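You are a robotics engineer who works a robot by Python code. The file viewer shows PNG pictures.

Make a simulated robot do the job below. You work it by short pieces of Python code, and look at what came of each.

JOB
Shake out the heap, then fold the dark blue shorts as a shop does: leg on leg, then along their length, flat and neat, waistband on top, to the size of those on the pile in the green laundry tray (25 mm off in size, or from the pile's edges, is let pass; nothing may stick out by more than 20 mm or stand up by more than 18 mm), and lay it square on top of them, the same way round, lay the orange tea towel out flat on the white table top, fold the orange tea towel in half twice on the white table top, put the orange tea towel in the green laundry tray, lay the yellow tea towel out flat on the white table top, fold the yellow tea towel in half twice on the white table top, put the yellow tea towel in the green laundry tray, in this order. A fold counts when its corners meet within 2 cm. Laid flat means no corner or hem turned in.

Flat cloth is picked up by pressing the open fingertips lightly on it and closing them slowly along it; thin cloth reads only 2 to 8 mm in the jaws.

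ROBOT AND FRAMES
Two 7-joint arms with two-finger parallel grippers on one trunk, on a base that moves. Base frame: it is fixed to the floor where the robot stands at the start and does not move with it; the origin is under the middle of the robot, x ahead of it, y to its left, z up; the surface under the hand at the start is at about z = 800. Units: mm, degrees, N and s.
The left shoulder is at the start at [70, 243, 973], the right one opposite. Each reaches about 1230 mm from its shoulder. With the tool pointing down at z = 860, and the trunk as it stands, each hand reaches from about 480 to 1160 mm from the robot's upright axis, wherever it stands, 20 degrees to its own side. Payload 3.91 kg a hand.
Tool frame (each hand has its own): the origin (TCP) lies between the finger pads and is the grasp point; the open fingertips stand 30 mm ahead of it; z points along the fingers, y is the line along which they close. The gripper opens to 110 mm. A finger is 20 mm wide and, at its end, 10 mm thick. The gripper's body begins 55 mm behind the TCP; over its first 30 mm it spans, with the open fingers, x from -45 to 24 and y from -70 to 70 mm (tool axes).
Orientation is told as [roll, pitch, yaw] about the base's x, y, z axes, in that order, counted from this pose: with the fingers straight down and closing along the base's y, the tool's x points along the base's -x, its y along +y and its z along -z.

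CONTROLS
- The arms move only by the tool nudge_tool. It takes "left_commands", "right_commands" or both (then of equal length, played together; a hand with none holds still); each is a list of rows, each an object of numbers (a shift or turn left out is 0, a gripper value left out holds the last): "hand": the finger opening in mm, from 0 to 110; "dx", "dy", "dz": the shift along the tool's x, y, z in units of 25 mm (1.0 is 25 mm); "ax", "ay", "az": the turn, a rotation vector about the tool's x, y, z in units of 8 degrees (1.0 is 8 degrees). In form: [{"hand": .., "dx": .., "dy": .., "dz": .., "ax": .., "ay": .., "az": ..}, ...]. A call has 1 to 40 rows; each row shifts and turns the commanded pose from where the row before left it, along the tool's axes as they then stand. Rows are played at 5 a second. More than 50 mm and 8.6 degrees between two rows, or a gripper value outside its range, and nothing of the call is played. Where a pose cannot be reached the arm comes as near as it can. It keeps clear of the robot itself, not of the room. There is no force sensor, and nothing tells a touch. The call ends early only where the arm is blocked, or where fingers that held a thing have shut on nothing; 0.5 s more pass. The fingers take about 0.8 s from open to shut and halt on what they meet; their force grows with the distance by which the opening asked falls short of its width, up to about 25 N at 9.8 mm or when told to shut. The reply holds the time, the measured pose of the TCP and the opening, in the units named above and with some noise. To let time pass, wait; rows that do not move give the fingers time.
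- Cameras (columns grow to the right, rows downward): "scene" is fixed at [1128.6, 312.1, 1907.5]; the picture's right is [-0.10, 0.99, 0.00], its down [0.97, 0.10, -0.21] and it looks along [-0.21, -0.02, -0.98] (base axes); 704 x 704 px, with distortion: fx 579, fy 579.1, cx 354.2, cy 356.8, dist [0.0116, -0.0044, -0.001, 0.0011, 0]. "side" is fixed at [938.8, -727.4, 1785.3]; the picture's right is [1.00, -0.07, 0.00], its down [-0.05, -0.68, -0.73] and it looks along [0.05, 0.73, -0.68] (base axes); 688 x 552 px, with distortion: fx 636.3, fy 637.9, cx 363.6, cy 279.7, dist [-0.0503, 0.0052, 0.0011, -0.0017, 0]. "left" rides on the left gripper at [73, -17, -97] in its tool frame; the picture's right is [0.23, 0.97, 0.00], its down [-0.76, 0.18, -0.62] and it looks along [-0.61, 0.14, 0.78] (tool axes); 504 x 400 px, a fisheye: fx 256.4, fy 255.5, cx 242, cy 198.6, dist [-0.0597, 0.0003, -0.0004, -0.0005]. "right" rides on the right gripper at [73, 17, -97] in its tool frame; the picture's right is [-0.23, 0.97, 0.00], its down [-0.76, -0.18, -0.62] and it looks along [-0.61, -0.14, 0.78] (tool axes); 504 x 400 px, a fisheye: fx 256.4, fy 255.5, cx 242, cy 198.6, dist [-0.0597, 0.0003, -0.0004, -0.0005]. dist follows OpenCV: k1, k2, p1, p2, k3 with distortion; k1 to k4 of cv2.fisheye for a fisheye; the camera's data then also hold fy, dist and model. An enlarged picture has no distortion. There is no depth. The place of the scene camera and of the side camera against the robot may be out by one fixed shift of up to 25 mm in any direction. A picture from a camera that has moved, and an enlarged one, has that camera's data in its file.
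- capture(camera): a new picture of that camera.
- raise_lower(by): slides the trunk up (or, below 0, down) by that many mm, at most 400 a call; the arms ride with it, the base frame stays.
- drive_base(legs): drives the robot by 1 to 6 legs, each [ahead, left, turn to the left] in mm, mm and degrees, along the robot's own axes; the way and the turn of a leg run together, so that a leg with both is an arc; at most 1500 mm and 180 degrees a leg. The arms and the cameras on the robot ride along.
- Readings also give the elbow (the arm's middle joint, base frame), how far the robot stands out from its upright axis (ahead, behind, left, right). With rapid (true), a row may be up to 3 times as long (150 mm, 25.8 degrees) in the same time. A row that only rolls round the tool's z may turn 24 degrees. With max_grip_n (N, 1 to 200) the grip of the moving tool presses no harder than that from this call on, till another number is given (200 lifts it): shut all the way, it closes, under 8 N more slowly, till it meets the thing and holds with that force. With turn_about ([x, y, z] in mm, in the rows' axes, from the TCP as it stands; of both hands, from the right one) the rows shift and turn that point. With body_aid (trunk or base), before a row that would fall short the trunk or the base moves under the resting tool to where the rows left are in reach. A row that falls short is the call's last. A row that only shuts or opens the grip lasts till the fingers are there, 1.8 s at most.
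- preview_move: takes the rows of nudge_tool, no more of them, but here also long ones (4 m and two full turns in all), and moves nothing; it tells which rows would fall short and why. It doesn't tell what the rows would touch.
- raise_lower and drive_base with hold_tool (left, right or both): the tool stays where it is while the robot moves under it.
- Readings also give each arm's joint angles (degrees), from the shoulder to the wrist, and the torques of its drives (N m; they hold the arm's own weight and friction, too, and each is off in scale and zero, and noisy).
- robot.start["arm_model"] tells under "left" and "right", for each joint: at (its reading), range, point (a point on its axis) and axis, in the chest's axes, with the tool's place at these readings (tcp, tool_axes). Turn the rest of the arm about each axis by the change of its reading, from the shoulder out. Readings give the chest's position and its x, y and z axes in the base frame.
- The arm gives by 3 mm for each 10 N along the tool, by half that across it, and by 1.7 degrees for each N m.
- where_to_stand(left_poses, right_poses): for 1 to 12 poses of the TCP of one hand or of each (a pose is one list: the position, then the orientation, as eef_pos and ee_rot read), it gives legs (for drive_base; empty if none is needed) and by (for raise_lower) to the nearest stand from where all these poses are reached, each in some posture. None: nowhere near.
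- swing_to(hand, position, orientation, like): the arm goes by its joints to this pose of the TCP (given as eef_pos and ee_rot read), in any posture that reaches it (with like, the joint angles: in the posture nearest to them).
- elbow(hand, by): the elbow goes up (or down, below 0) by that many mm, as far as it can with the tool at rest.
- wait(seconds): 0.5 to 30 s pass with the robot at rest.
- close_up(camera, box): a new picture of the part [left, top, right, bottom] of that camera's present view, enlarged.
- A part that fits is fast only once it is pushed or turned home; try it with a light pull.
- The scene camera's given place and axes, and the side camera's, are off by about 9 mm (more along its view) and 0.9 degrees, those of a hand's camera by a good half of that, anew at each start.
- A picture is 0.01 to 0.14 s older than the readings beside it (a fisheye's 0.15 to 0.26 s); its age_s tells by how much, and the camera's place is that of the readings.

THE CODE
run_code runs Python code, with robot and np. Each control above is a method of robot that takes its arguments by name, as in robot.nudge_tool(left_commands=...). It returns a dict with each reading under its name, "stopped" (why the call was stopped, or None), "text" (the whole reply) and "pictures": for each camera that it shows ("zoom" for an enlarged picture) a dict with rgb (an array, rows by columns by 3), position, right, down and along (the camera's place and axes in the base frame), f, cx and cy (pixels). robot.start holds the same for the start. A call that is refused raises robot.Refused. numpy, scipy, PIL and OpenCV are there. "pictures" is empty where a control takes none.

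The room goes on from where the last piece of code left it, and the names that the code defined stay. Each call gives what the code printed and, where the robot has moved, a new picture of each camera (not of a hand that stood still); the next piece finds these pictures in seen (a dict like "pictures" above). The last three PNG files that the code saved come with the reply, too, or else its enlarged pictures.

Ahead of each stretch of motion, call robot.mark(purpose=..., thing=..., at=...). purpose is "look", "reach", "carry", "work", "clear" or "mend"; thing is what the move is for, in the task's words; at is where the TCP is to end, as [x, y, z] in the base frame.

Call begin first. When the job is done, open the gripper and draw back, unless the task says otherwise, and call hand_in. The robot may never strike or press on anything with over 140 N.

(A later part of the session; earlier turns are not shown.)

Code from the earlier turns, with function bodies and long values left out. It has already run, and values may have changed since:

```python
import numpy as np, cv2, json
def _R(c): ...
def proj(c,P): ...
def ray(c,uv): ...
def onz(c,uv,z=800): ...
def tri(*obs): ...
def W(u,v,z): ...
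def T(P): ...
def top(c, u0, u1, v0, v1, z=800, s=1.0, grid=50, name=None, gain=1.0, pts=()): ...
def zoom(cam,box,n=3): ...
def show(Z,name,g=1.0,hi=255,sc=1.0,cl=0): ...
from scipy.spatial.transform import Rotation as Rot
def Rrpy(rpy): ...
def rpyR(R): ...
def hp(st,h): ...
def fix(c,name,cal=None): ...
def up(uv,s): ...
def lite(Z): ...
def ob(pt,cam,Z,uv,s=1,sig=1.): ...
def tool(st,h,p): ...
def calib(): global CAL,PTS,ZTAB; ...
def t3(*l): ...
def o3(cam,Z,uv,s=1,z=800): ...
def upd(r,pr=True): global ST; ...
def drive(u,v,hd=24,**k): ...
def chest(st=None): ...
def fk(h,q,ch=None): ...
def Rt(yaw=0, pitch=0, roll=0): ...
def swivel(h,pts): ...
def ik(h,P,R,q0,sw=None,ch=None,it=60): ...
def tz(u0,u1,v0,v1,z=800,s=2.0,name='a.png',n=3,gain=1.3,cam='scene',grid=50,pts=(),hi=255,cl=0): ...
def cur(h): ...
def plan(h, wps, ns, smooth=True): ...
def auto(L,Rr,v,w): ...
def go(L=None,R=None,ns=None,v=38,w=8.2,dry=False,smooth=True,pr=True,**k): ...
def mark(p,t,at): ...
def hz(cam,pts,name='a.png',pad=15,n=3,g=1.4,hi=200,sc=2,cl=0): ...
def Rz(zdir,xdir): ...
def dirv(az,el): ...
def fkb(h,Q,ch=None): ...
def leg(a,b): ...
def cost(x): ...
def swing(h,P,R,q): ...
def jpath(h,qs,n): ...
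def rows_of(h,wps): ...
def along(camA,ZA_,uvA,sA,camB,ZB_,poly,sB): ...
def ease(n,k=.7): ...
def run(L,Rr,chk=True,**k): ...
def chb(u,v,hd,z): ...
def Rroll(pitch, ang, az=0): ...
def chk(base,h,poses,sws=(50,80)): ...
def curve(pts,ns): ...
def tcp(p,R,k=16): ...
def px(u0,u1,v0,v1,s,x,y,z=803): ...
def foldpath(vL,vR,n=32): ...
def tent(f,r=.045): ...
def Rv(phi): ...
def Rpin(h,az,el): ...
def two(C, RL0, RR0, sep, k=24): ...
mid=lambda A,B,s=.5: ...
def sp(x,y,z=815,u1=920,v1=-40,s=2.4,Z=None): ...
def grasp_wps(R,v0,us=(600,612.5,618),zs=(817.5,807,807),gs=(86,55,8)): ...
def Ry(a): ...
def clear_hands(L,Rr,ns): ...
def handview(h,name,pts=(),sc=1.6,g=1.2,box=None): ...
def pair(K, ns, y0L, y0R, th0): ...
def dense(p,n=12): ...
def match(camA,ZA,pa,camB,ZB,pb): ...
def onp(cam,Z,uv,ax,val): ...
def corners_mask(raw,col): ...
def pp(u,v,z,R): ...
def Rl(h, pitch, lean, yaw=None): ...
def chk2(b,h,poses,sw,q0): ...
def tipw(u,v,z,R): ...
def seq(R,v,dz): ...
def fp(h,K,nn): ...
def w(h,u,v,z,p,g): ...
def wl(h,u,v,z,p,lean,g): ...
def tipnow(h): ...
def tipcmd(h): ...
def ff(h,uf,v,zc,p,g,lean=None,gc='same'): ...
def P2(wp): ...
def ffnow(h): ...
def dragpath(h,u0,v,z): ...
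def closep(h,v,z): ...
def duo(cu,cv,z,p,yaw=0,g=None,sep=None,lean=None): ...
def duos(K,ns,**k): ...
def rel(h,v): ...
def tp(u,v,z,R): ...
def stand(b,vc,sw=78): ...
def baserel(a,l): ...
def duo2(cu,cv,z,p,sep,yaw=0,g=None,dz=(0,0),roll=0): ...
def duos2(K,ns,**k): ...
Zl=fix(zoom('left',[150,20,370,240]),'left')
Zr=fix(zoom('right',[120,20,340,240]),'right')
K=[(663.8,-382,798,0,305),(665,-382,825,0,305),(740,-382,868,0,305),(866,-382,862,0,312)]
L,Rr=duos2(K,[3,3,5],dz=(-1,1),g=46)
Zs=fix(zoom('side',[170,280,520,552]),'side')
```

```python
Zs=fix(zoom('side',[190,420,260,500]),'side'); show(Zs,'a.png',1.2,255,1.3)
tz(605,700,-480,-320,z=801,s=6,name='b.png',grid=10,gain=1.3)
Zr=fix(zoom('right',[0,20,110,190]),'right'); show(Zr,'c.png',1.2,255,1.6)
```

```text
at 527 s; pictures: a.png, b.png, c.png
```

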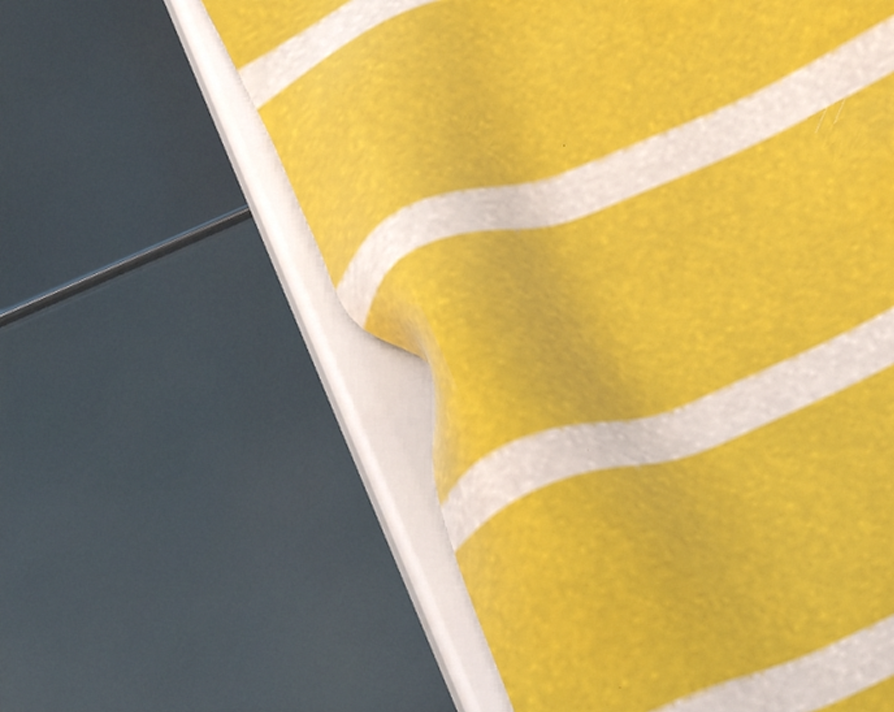

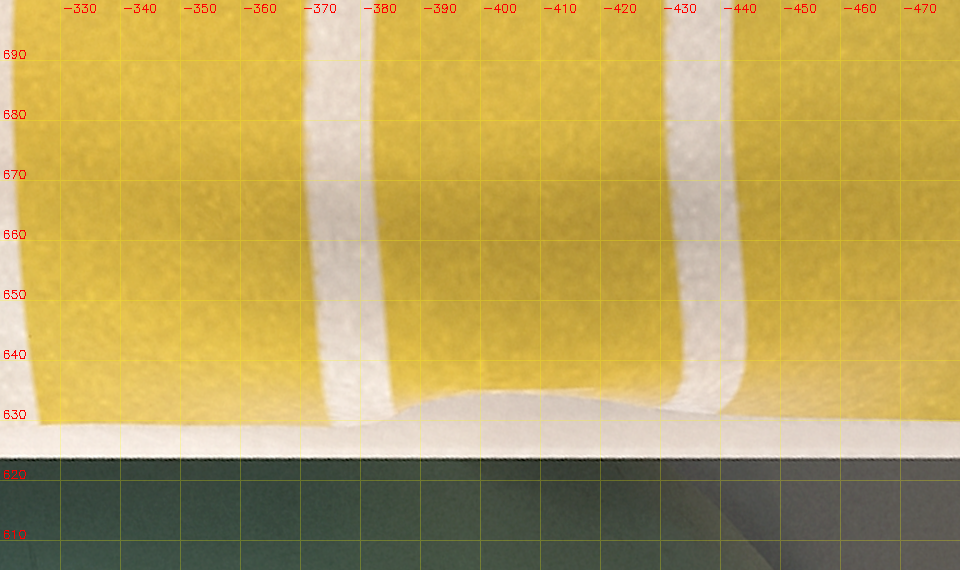

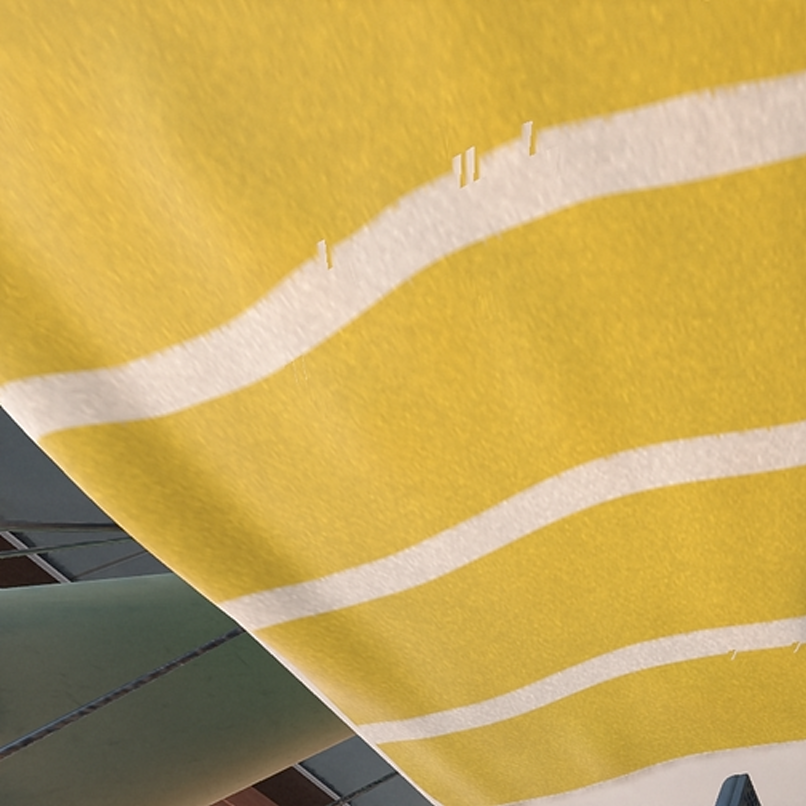

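```python
K=[(866,-382,862,0,312),(1010,-386,850,0,262),(1052,-388,815,0,246),(1054,-388,798.2,0,246),(1057,-388,798.2,0,246),(1084,-388,798.2,0,246)]
L,Rr=duos2(K,[5,3,3,1,5],dz=(-1,1.2),g=45)
print(clear_hands(L,Rr,[1]*len(L)))
mark('mend','yellow tea towel',(1084,-388,829))
r=run(L,Rr)
tz(600,1170,-590,-180,z=801,s=1.9,name='b.png',grid=20,gain=1.3)
Zs=fix(zoom('side',[180,360,320,540]),'side'); show(Zs,'a.png',1.2,255,1.3)
```

```text
[86 74 64 55 48 41 35 32 32 32 32 32 32 32 32 32 32]
left max row 37.1 0.0
right max row 36.8 0.0
left [1084.8 -264.5  828.7] rpy(table) [-0.   0.3 90.2] gap 45.1 q [  72   17  -75   44 -109   83  -64] elb [ 611.  -83. 1098.]
right [1083.5 -510.   831.6] rpy(table) [  0.1   0.1 -89.9] gap 44.4 q [  82    9 -106   40  -82   72  -58] elb [ 645. -733. 1173.]
base [  33. -446.] 24.4 chest z 1253.4 t 530.4
at 530 s; pictures: scene, right, left, side, b.png, a.png
```

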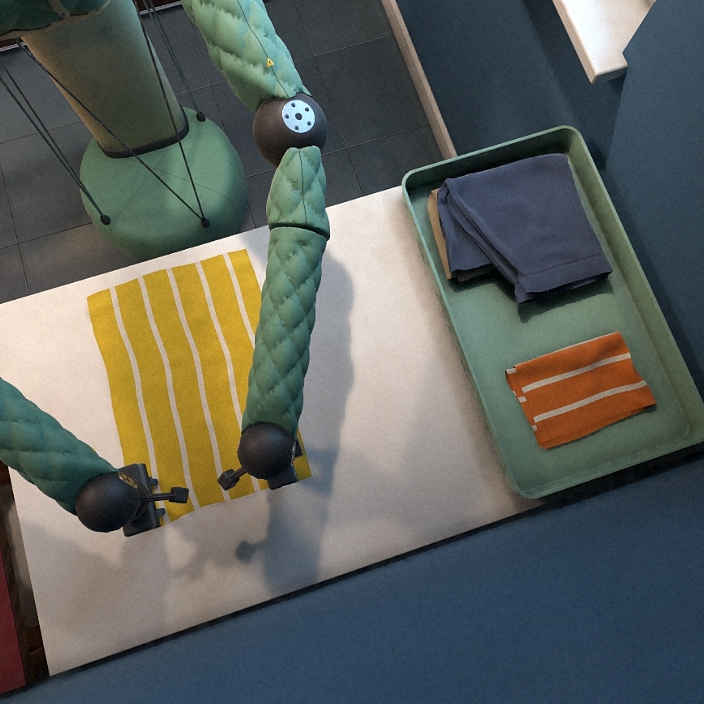

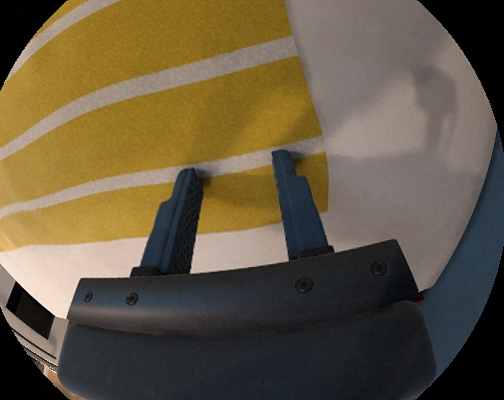

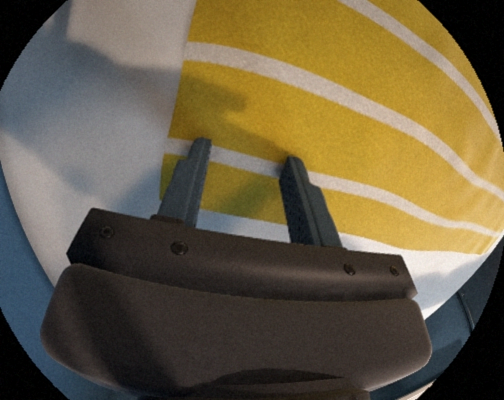

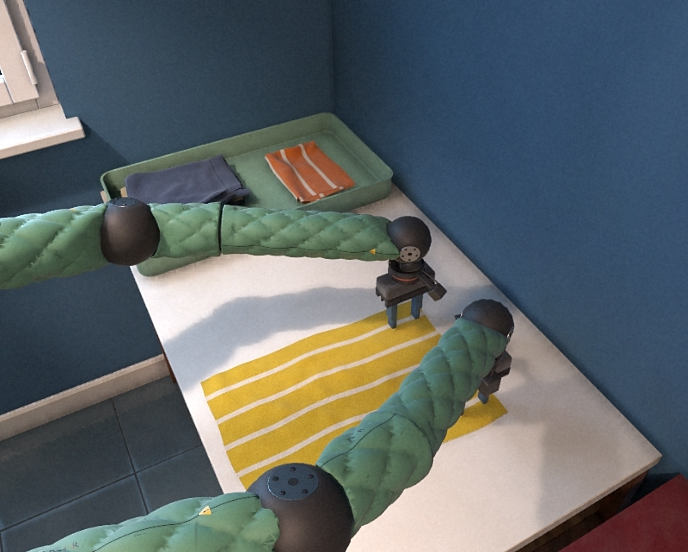

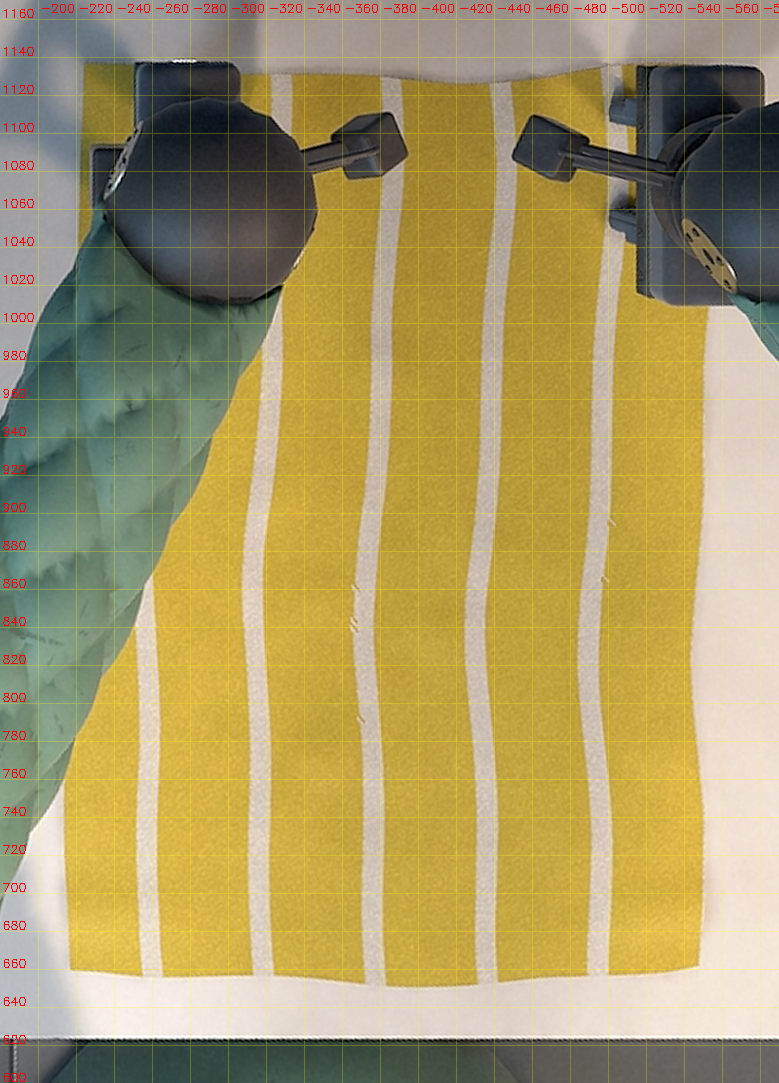

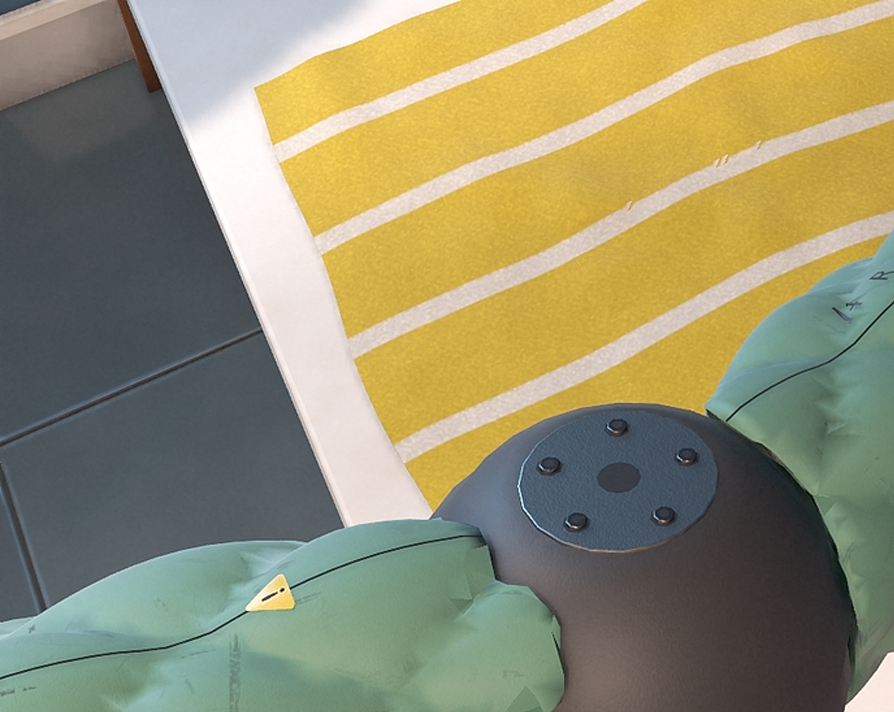

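```python
K=[(1084,-388,798.2,0,246),(1082,-388,822,0,246),(1010,-385,856,0,270),(899,-381,840,0,308)]
L,Rr=duos2(K,[3,3,6],dz=(-1,1.2),g=45)
mark('reach','yellow tea towel',(899,-381,830))
r=run(L,Rr)
tz(620,1170,-590,-180,z=801,s=1.9,name='b.png',grid=20,gain=1.3)
Zl=fix(robot.capture(camera='left')['pictures']['left'],'left')
top(Zl,640,1160,-330,-170,z=801,s=2,grid=20,name='a.png')
Zr=fix(robot.capture(camera='right')['pictures']['right'],'right')
top(Zr,640,1160,-600,-440,z=801,s=2,grid=20,name='c.png')
```

```text
left max row 33.5 0.0
right max row 33.1 0.0
left [ 899.5 -226.1  868.4] rpy(table) [-0.1  0.3 90.1] gap 45.1 q [  66   39  -74   88 -109   89  -44] elb [ 514.  108. 1081.]
right [ 898.7 -534.   871.7] rpy(table) [  0.2   0.  -90. ] gap 44.8 q [  90   28 -110   86  -89   70  -32] elb [ 604. -913. 1241.]
base [  33. -446.] 24.4 chest z 1251.8 t 533.3
at 533 s; pictures: scene, right, left, side, b.png, a.png, c.png
```

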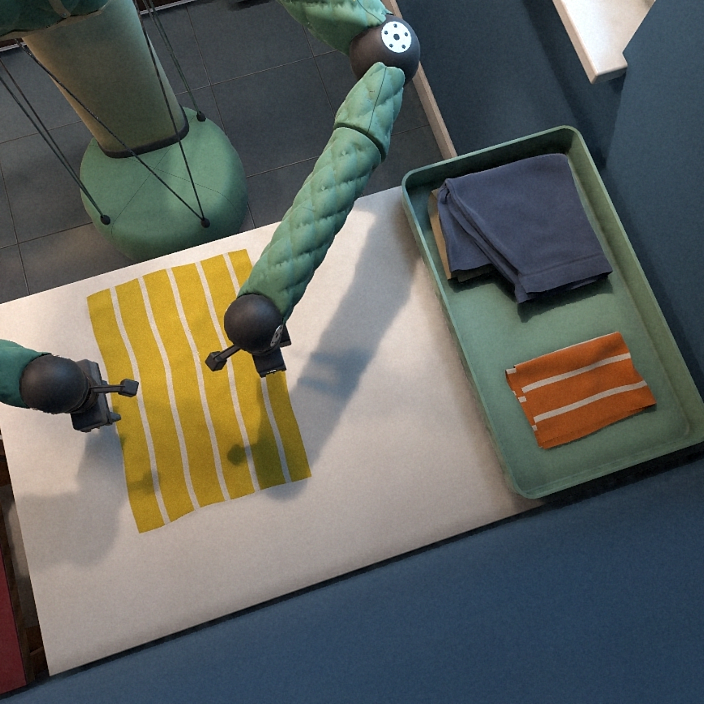

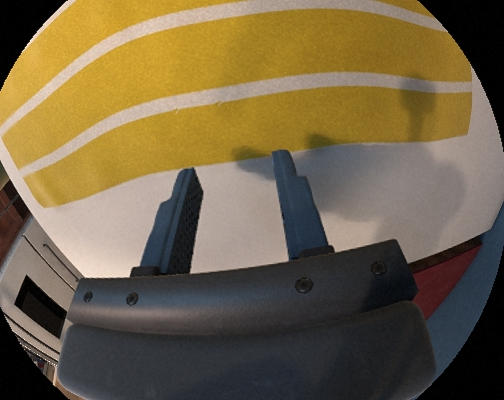

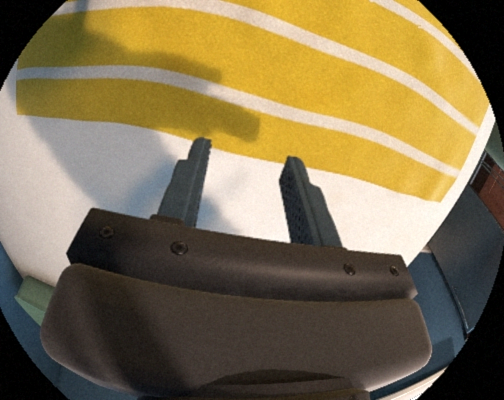

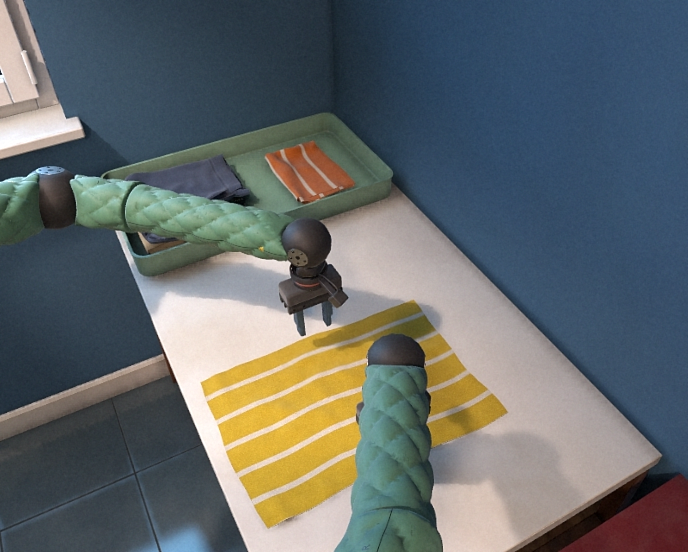

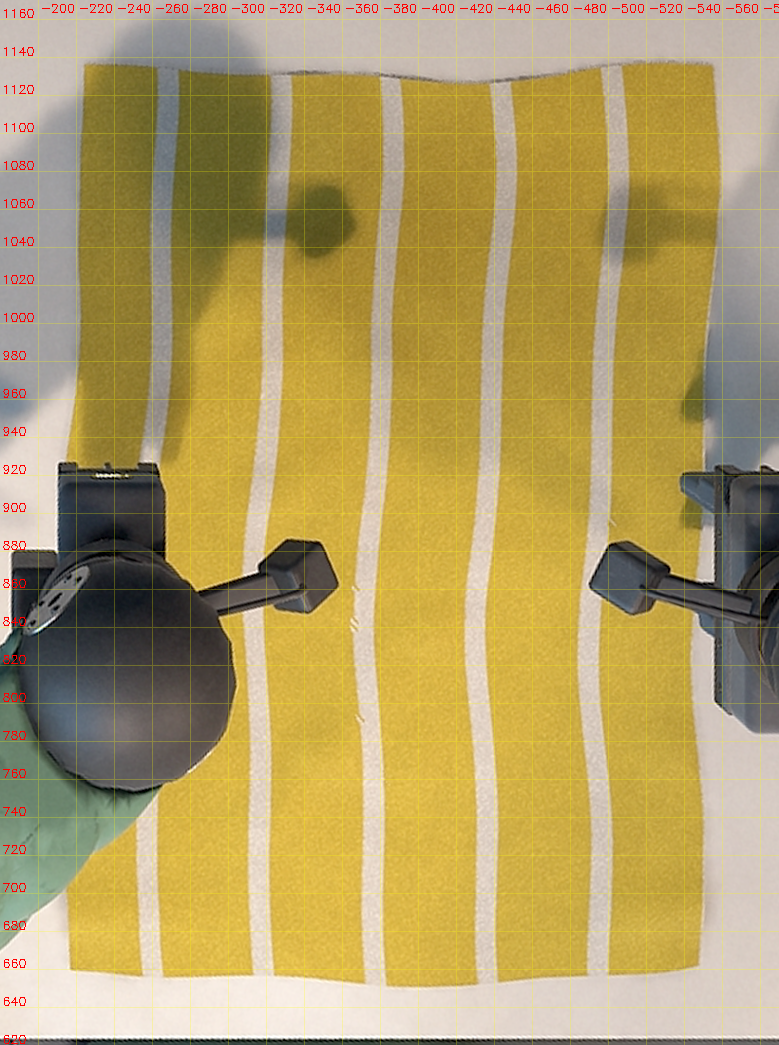

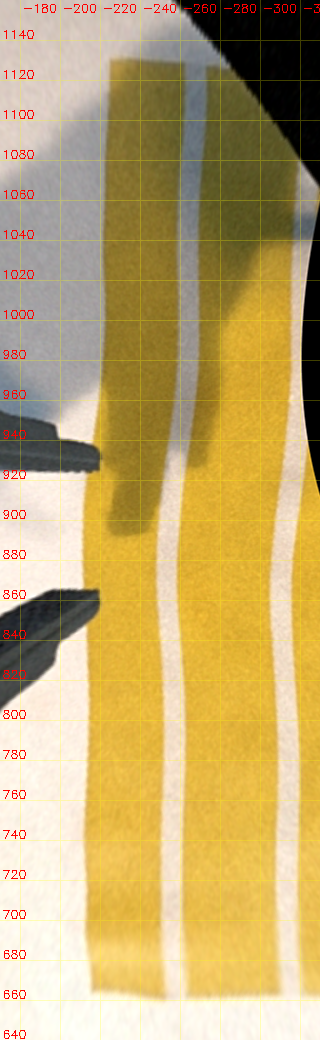

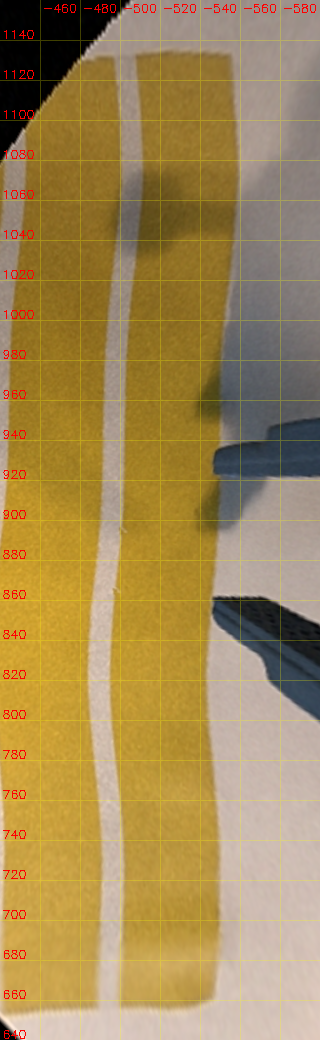

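```python
PL=np.array([897.6,-227]); PR=np.array([898.8,-536])
gs=[45,45,45,45,45,39,33,27,21,15,9,4,0]
zl=[856,842,831,827,827]+[827]*8; zr=[858,844,833,829.2,829.2]+[829.2]*8
r=run([(np.r_[PL,z],Rt(90),g) for g,z in zip(gs,zl)],[(np.r_[PR,z],Rt(270),g) for g,z in zip(gs,zr)])
tz(620,1170,-590,-180,z=801,s=1.9,name='b.png',grid=20,gain=1.3)
Zl=fix(zoom('left',[150,20,370,240]),'left'); show(Zl,'a.png',1.3,255,1.6)
Zr=fix(zoom('right',[120,20,340,240]),'right'); show(Zr,'c.png',1.3,255,1.6)
```

```text
left max row 14.0 0.0
right max row 14.0 0.0
left [ 898.3 -226.8  829.1] rpy(table) [-0.1  0.1 89.9] gap 2.6 q [  64   38  -75   86 -110   87  -45] elb [ 513.  101. 1066.]
right [ 899.2 -534.8  831.8] rpy(table) [ -0.   -0.3 -89.9] gap 2.6 q [  88   27 -112   84  -90   67  -33] elb [ 609. -903. 1223.]
base [  33. -446.] 24.4 chest z 1253.1 t 541.9
at 542 s; pictures: scene, right, left, side, b.png, a.png, c.png
```

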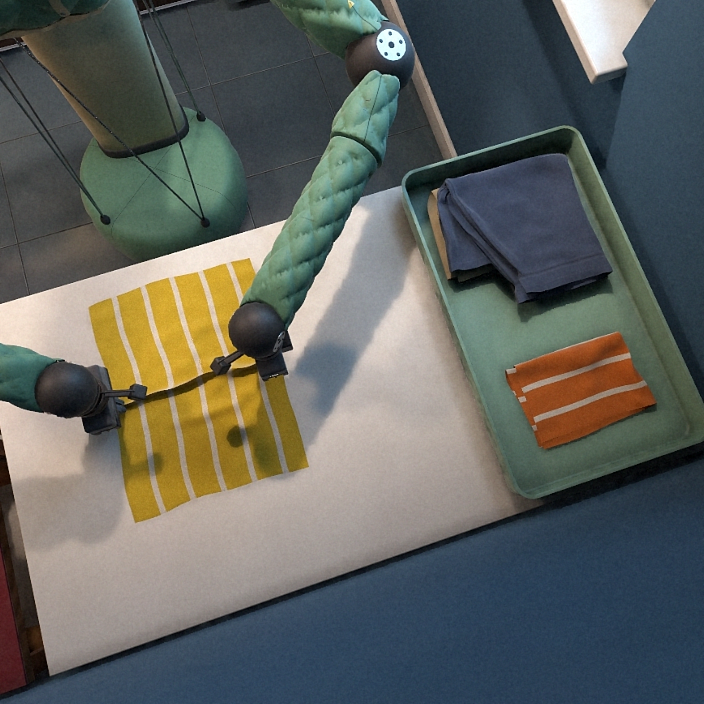

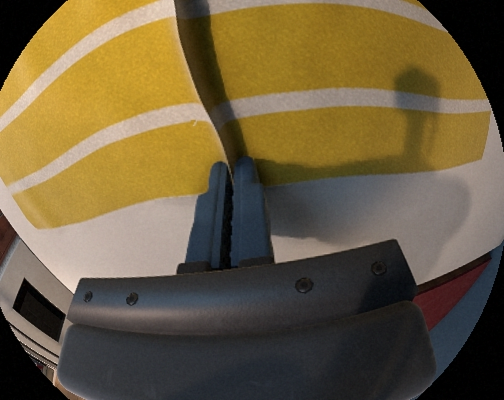

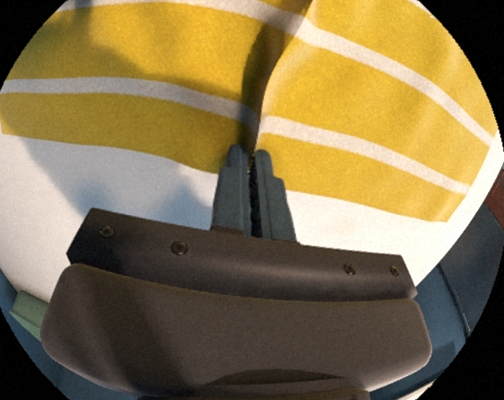

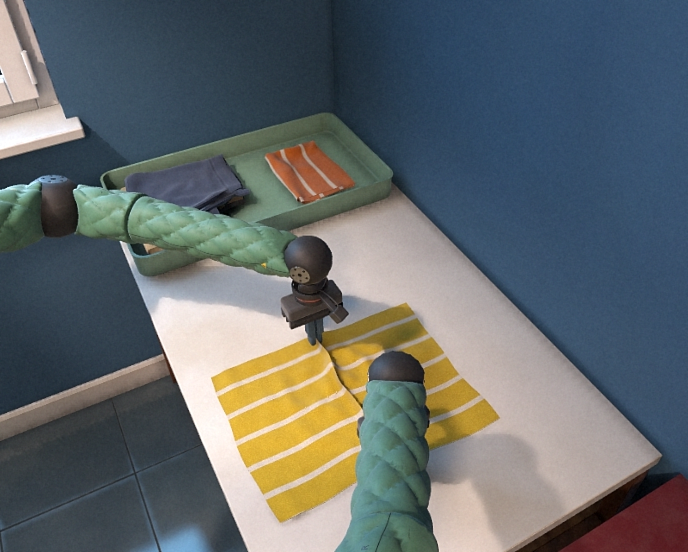

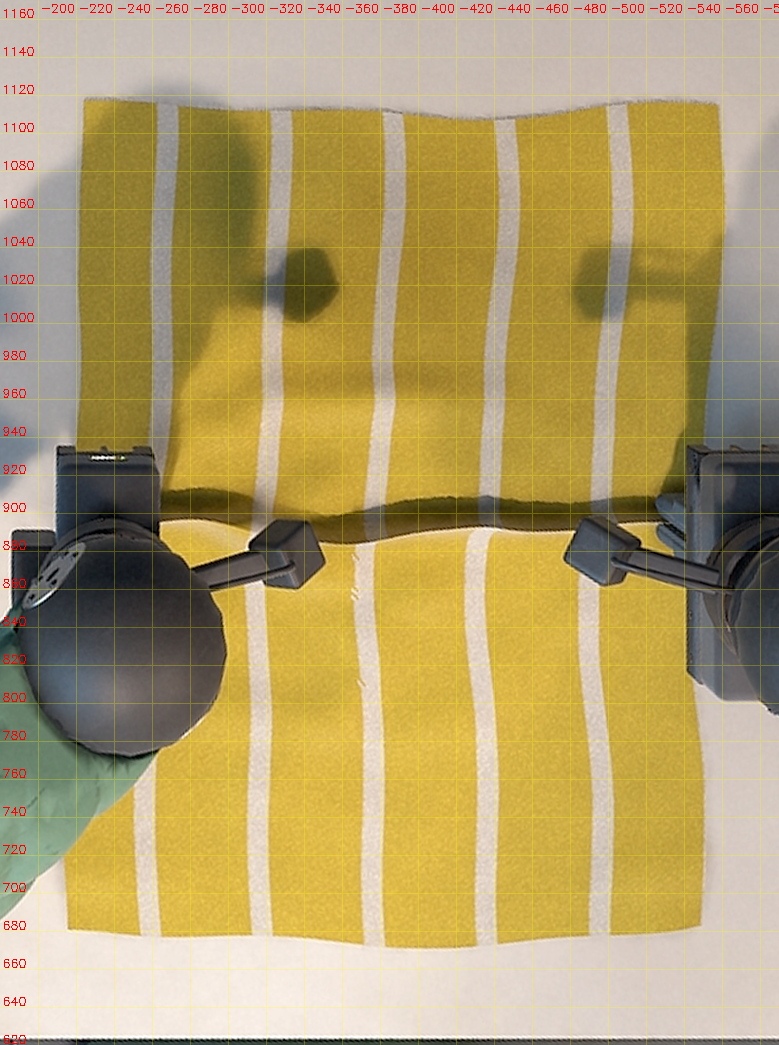

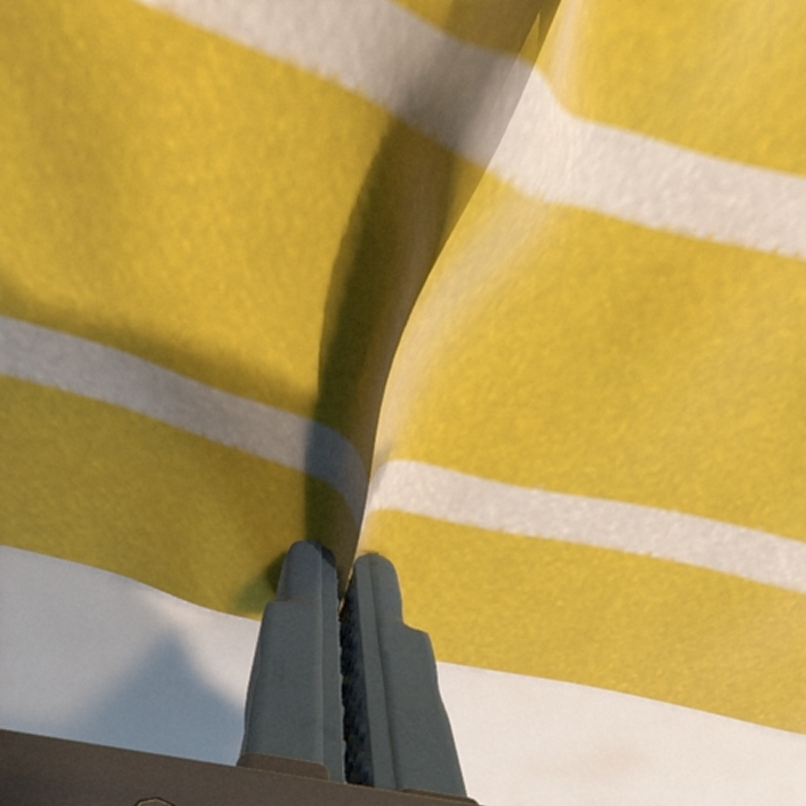

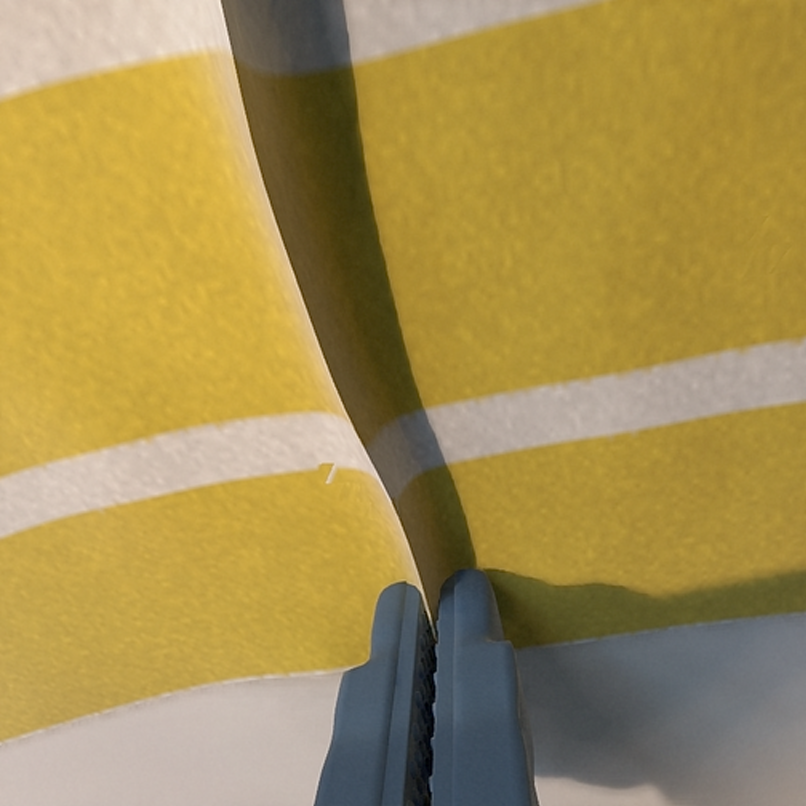

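```python
def duo3(cu,cv,z,yaw,roll=0,sep=309,g=None,dz=(-1,1)):
    Q=Rot.from_euler('z',yaw,degrees=True).as_matrix(); out=[]
    for (h,s,y),d in zip((('left',1,90),('right',-1,270)),dz):
        R=Rt(y+yaw,0,roll); c=np.array([cu,cv,z+d])+Q@np.array([0,s*sep/2,0])
        out.append((tipw(*c,R),R,g))
    return out
def duos3(K,ns,**k):
    D=[duo3(*row,**k) for row in curve(K,ns)]; return [d[0] for d in D],[d[1] for d in D]
K=[(898.2,-381.5,798.1,0.2),(898.2,-381.5,815,0),(898.2,-381,985,0),(892,-370,1040,-8),(850,-300,1048,-50),(812,-236,1044,-87),(809,-230,1042,-90)]
L,Rr=duos3(K,[2,6,3,6,6,2])
print(clear_hands(L,Rr,[1]*len(L)))
mark('work','yellow tea towel',(809,-490,835))
r=run(L,Rr)
Zs=fix(zoom('side',[150,150,450,450],1),'side'); show(Zs,'a.png',1.2,255,1.3)
```

```text
[95 95 95 95 95 95 95 95 95 95 95 95 95 95 95 95 95 95 95 95 95 95 95 95
 95]
left max row 34.3 8.1
right max row 36.7 8.1
left [ 963.6 -228.7 1070.8] rpy(table) [-0.   0.1 -0. ] gap 2.6 q [  82   35  -74   80  -99   99 -137] elb [ 565.   79. 1196.]
right [ 654.1 -229.  1072.9] rpy(table) [ 2.000e-01 -1.000e-01  1.799e+02] gap 2.6 q [ 108    6 -106  104  -76   73   93] elb [ 629. -712. 1411.]
base [  33. -446.] 24.4 chest z 1251.7 t 548.1
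at 548 s; pictures: scene, right, left, side, a.png
```

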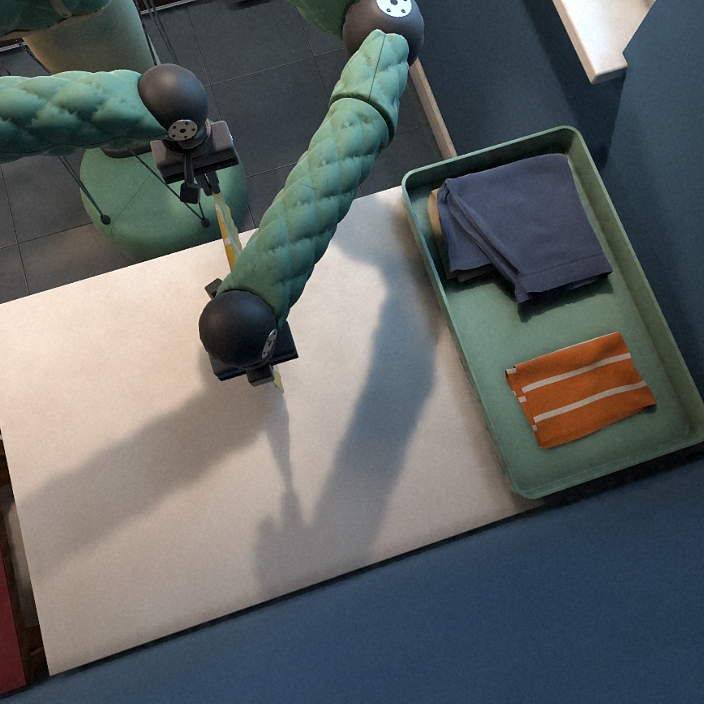

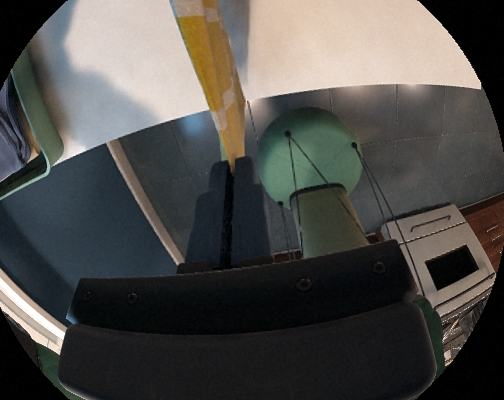

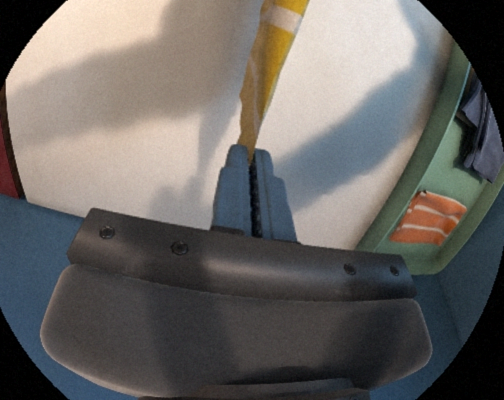

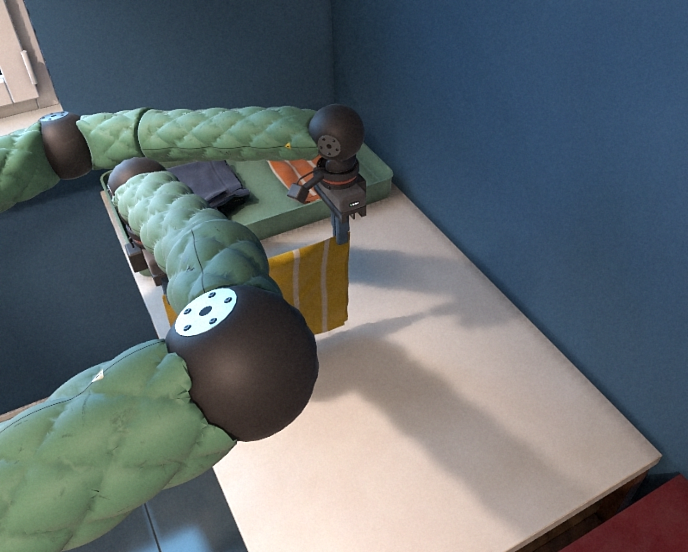

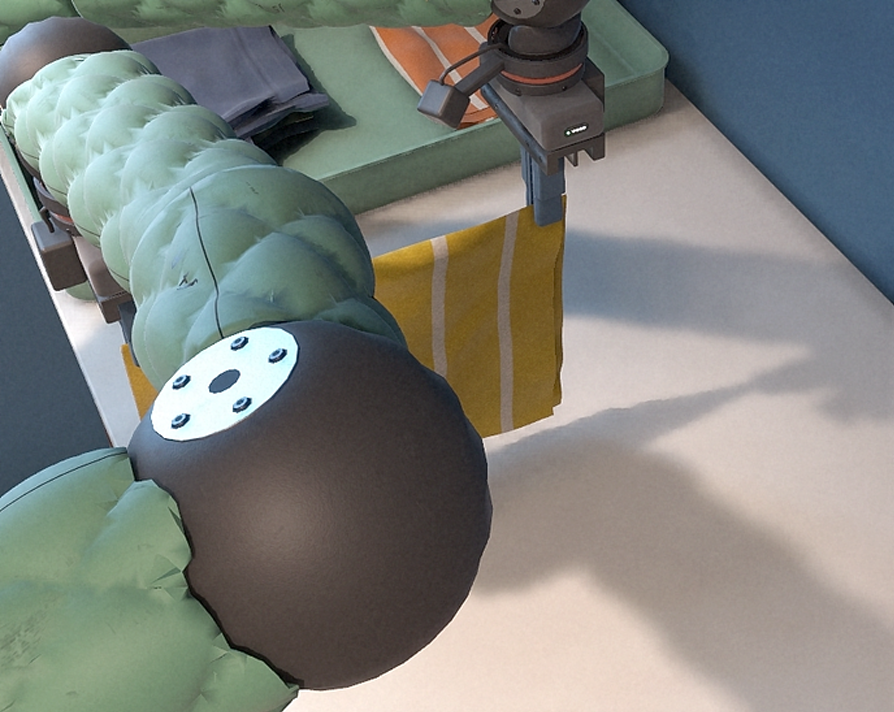

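```python
K=[(809,-230,1042,-90,0),(809,-250,1034,-90,2),(809,-285,1008,-90,6),(809,-395,905,-90,20),(809,-475,838,-90,28),(809,-496,817,-90,30),(809,-500,808,-90,30)]
L,Rr=duos3(K,[3,3,6,5,3,2])
r=run(L,Rr)
tz(600,1010,-570,-240,z=803,s=2.4,name='b.png',grid=20,gain=1.3)
Zl=fix(robot.capture(camera='left')['pictures']['left'],'left')
top(Zl,880,1010,-540,-250,z=803,s=3,grid=20,name='a.png')
Zr=fix(robot.capture(camera='right')['pictures']['right'],'right')
top(Zr,610,740,-540,-250,z=803,s=3,grid=20,name='c.png')
```

```text
left max row 28.9 2.6
right max row 28.9 2.6
left [ 963.8 -513.8  833.1] rpy(table) [29.9 -0.3 -0. ] gap 2.6 q [  76    0  -94   53 -117  102 -126] elb [ 631. -236. 1118.]
right [ 655.  -513.3  834.9] rpy(table) [ -30.     0.2 -179.9] gap 2.6 q [  88   44 -117  119  -98   37   73] elb [  521. -1043.  1218.]
base [  33. -446.] 24.4 chest z 1250.6 t 554.0
at 554 s; pictures: scene, right, left, side, b.png, a.png, c.png
```

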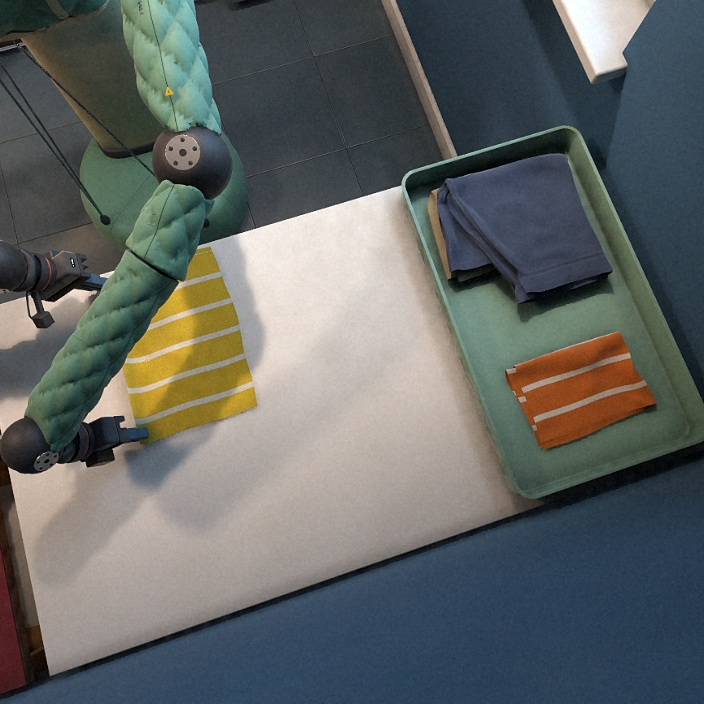

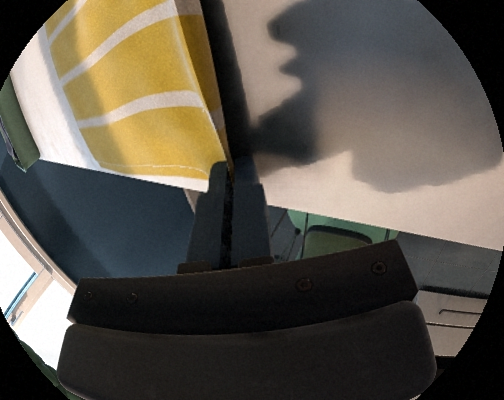

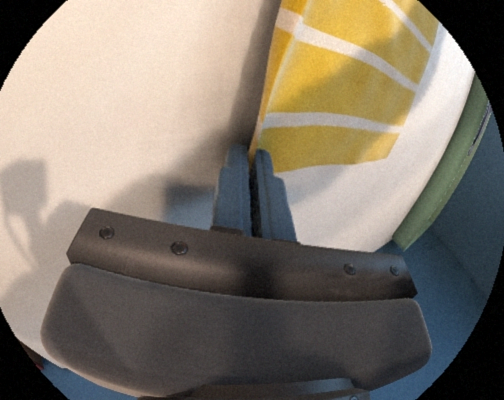

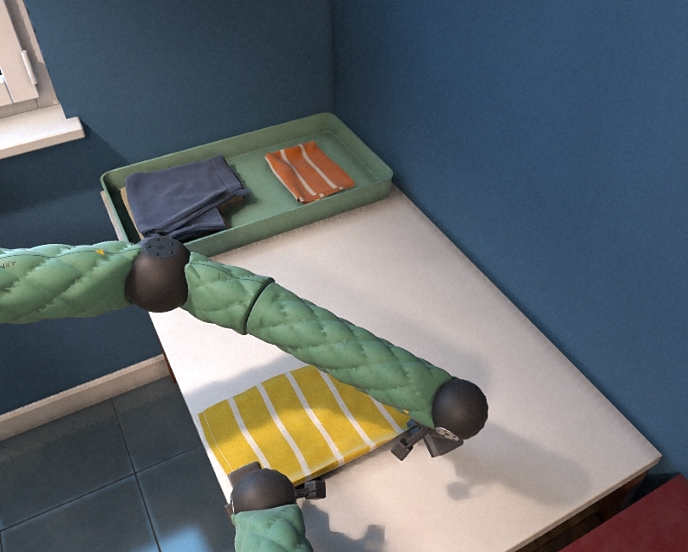

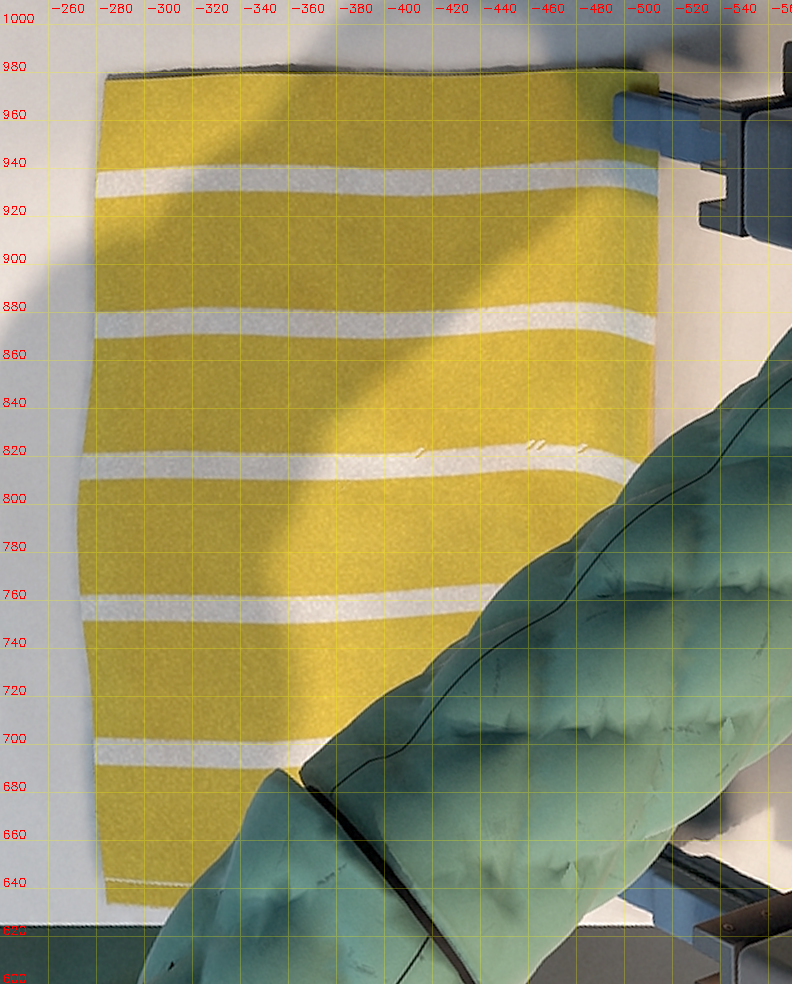

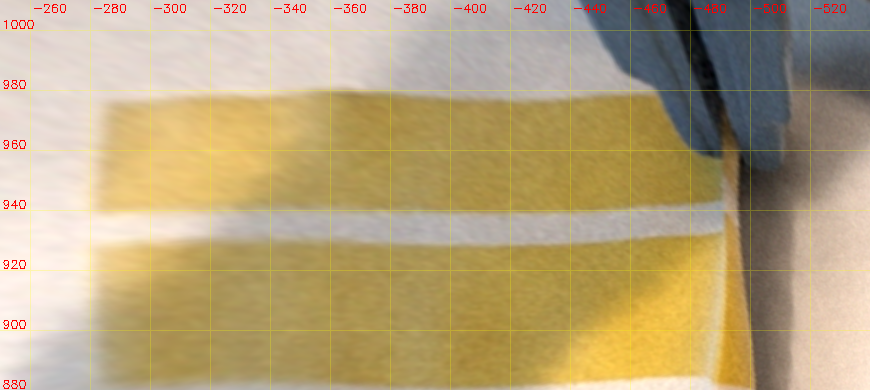

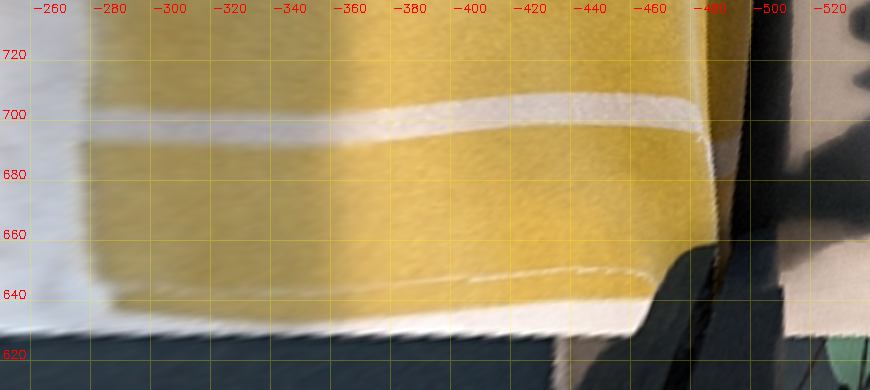

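```python
K=[(809,-500,808,-90,30),(809,-507,813.5,-90,30),(809,-535,838,-90,26)]
L,Rr=duos3(K,[3,3])
gs=[8,16,22,24,24,24]
L=[(p,R,g) for (p,R,_),g in zip(L,gs)]; Rr=[(p,R,g) for (p,R,_),g in zip(Rr,gs)]
LEAN=11
L2=[(np.array([945,-500,905]),Rt(15,0,14),30),(np.array([800,-335,910]),Rt(58,0,-4),40),ff('left',664,-303,835,0,44)]
R2=[(np.array([655,-545,900]),Rt(195,0,20),30),(np.array([650,-530,895]),Rt(238,0,15),40),ff('right',672,-500,835,0,44)]
ns=[1]*6+[3,7,6]
print(clear_hands(L+L2,Rr+R2,ns))
go(L+L2,Rr+R2,ns=ns,dry=True)
```

```text
[95 95 95 95 95 95 93 88 82 78 73 69 66 65 65 62 57 52 48 44 41 38]
rows [1, 1, 1, 1, 1, 1, 3, 7, 6] max step 36.4
every row is in reach
at 554 s; pictures: scene, side
```

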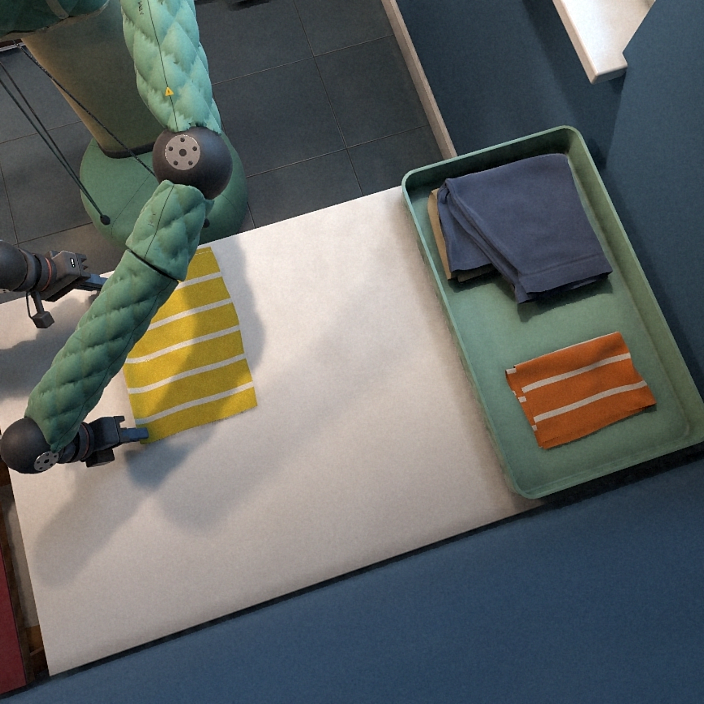

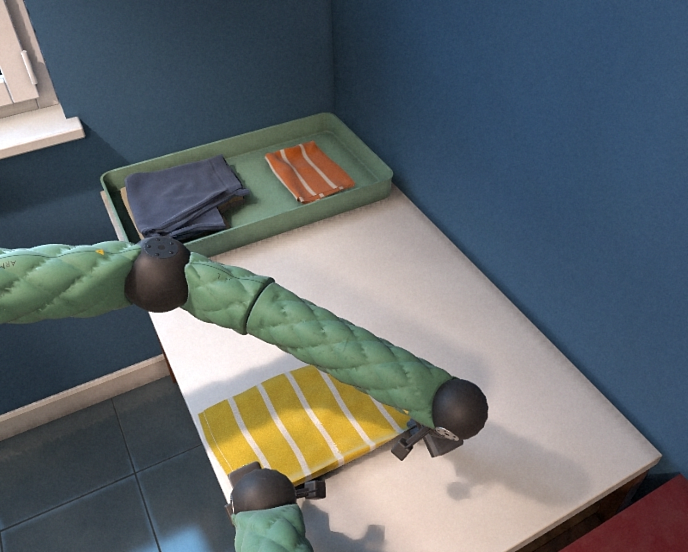

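```python
mark('clear','yellow tea towel',(809,-548,865))
r=run(L,Rr)
Zs=fix(zoom('side',[180,340,470,552],1),'side'); show(Zs,'a.png',1.2,255,1.3)
```

```text
left max row 15.8 1.9
right max row 15.8 1.9
left [ 963.6 -547.5  863.6] rpy(table) [26.2 -0.1 -0. ] gap 24.8 q [  77   -1  -91   52 -116  102 -126] elb [ 633. -251. 1129.]
right [ 654.2 -546.7  865.6] rpy(table) [ -26.1    0.2 -179.9] gap 24.4 q [  92   47 -118  121  -96   42   72] elb [  505. -1062.  1249.]
base [  33. -446.] 24.4 chest z 1251.9 t 555.7
at 556 s; pictures: scene, right, left, side, a.png
```

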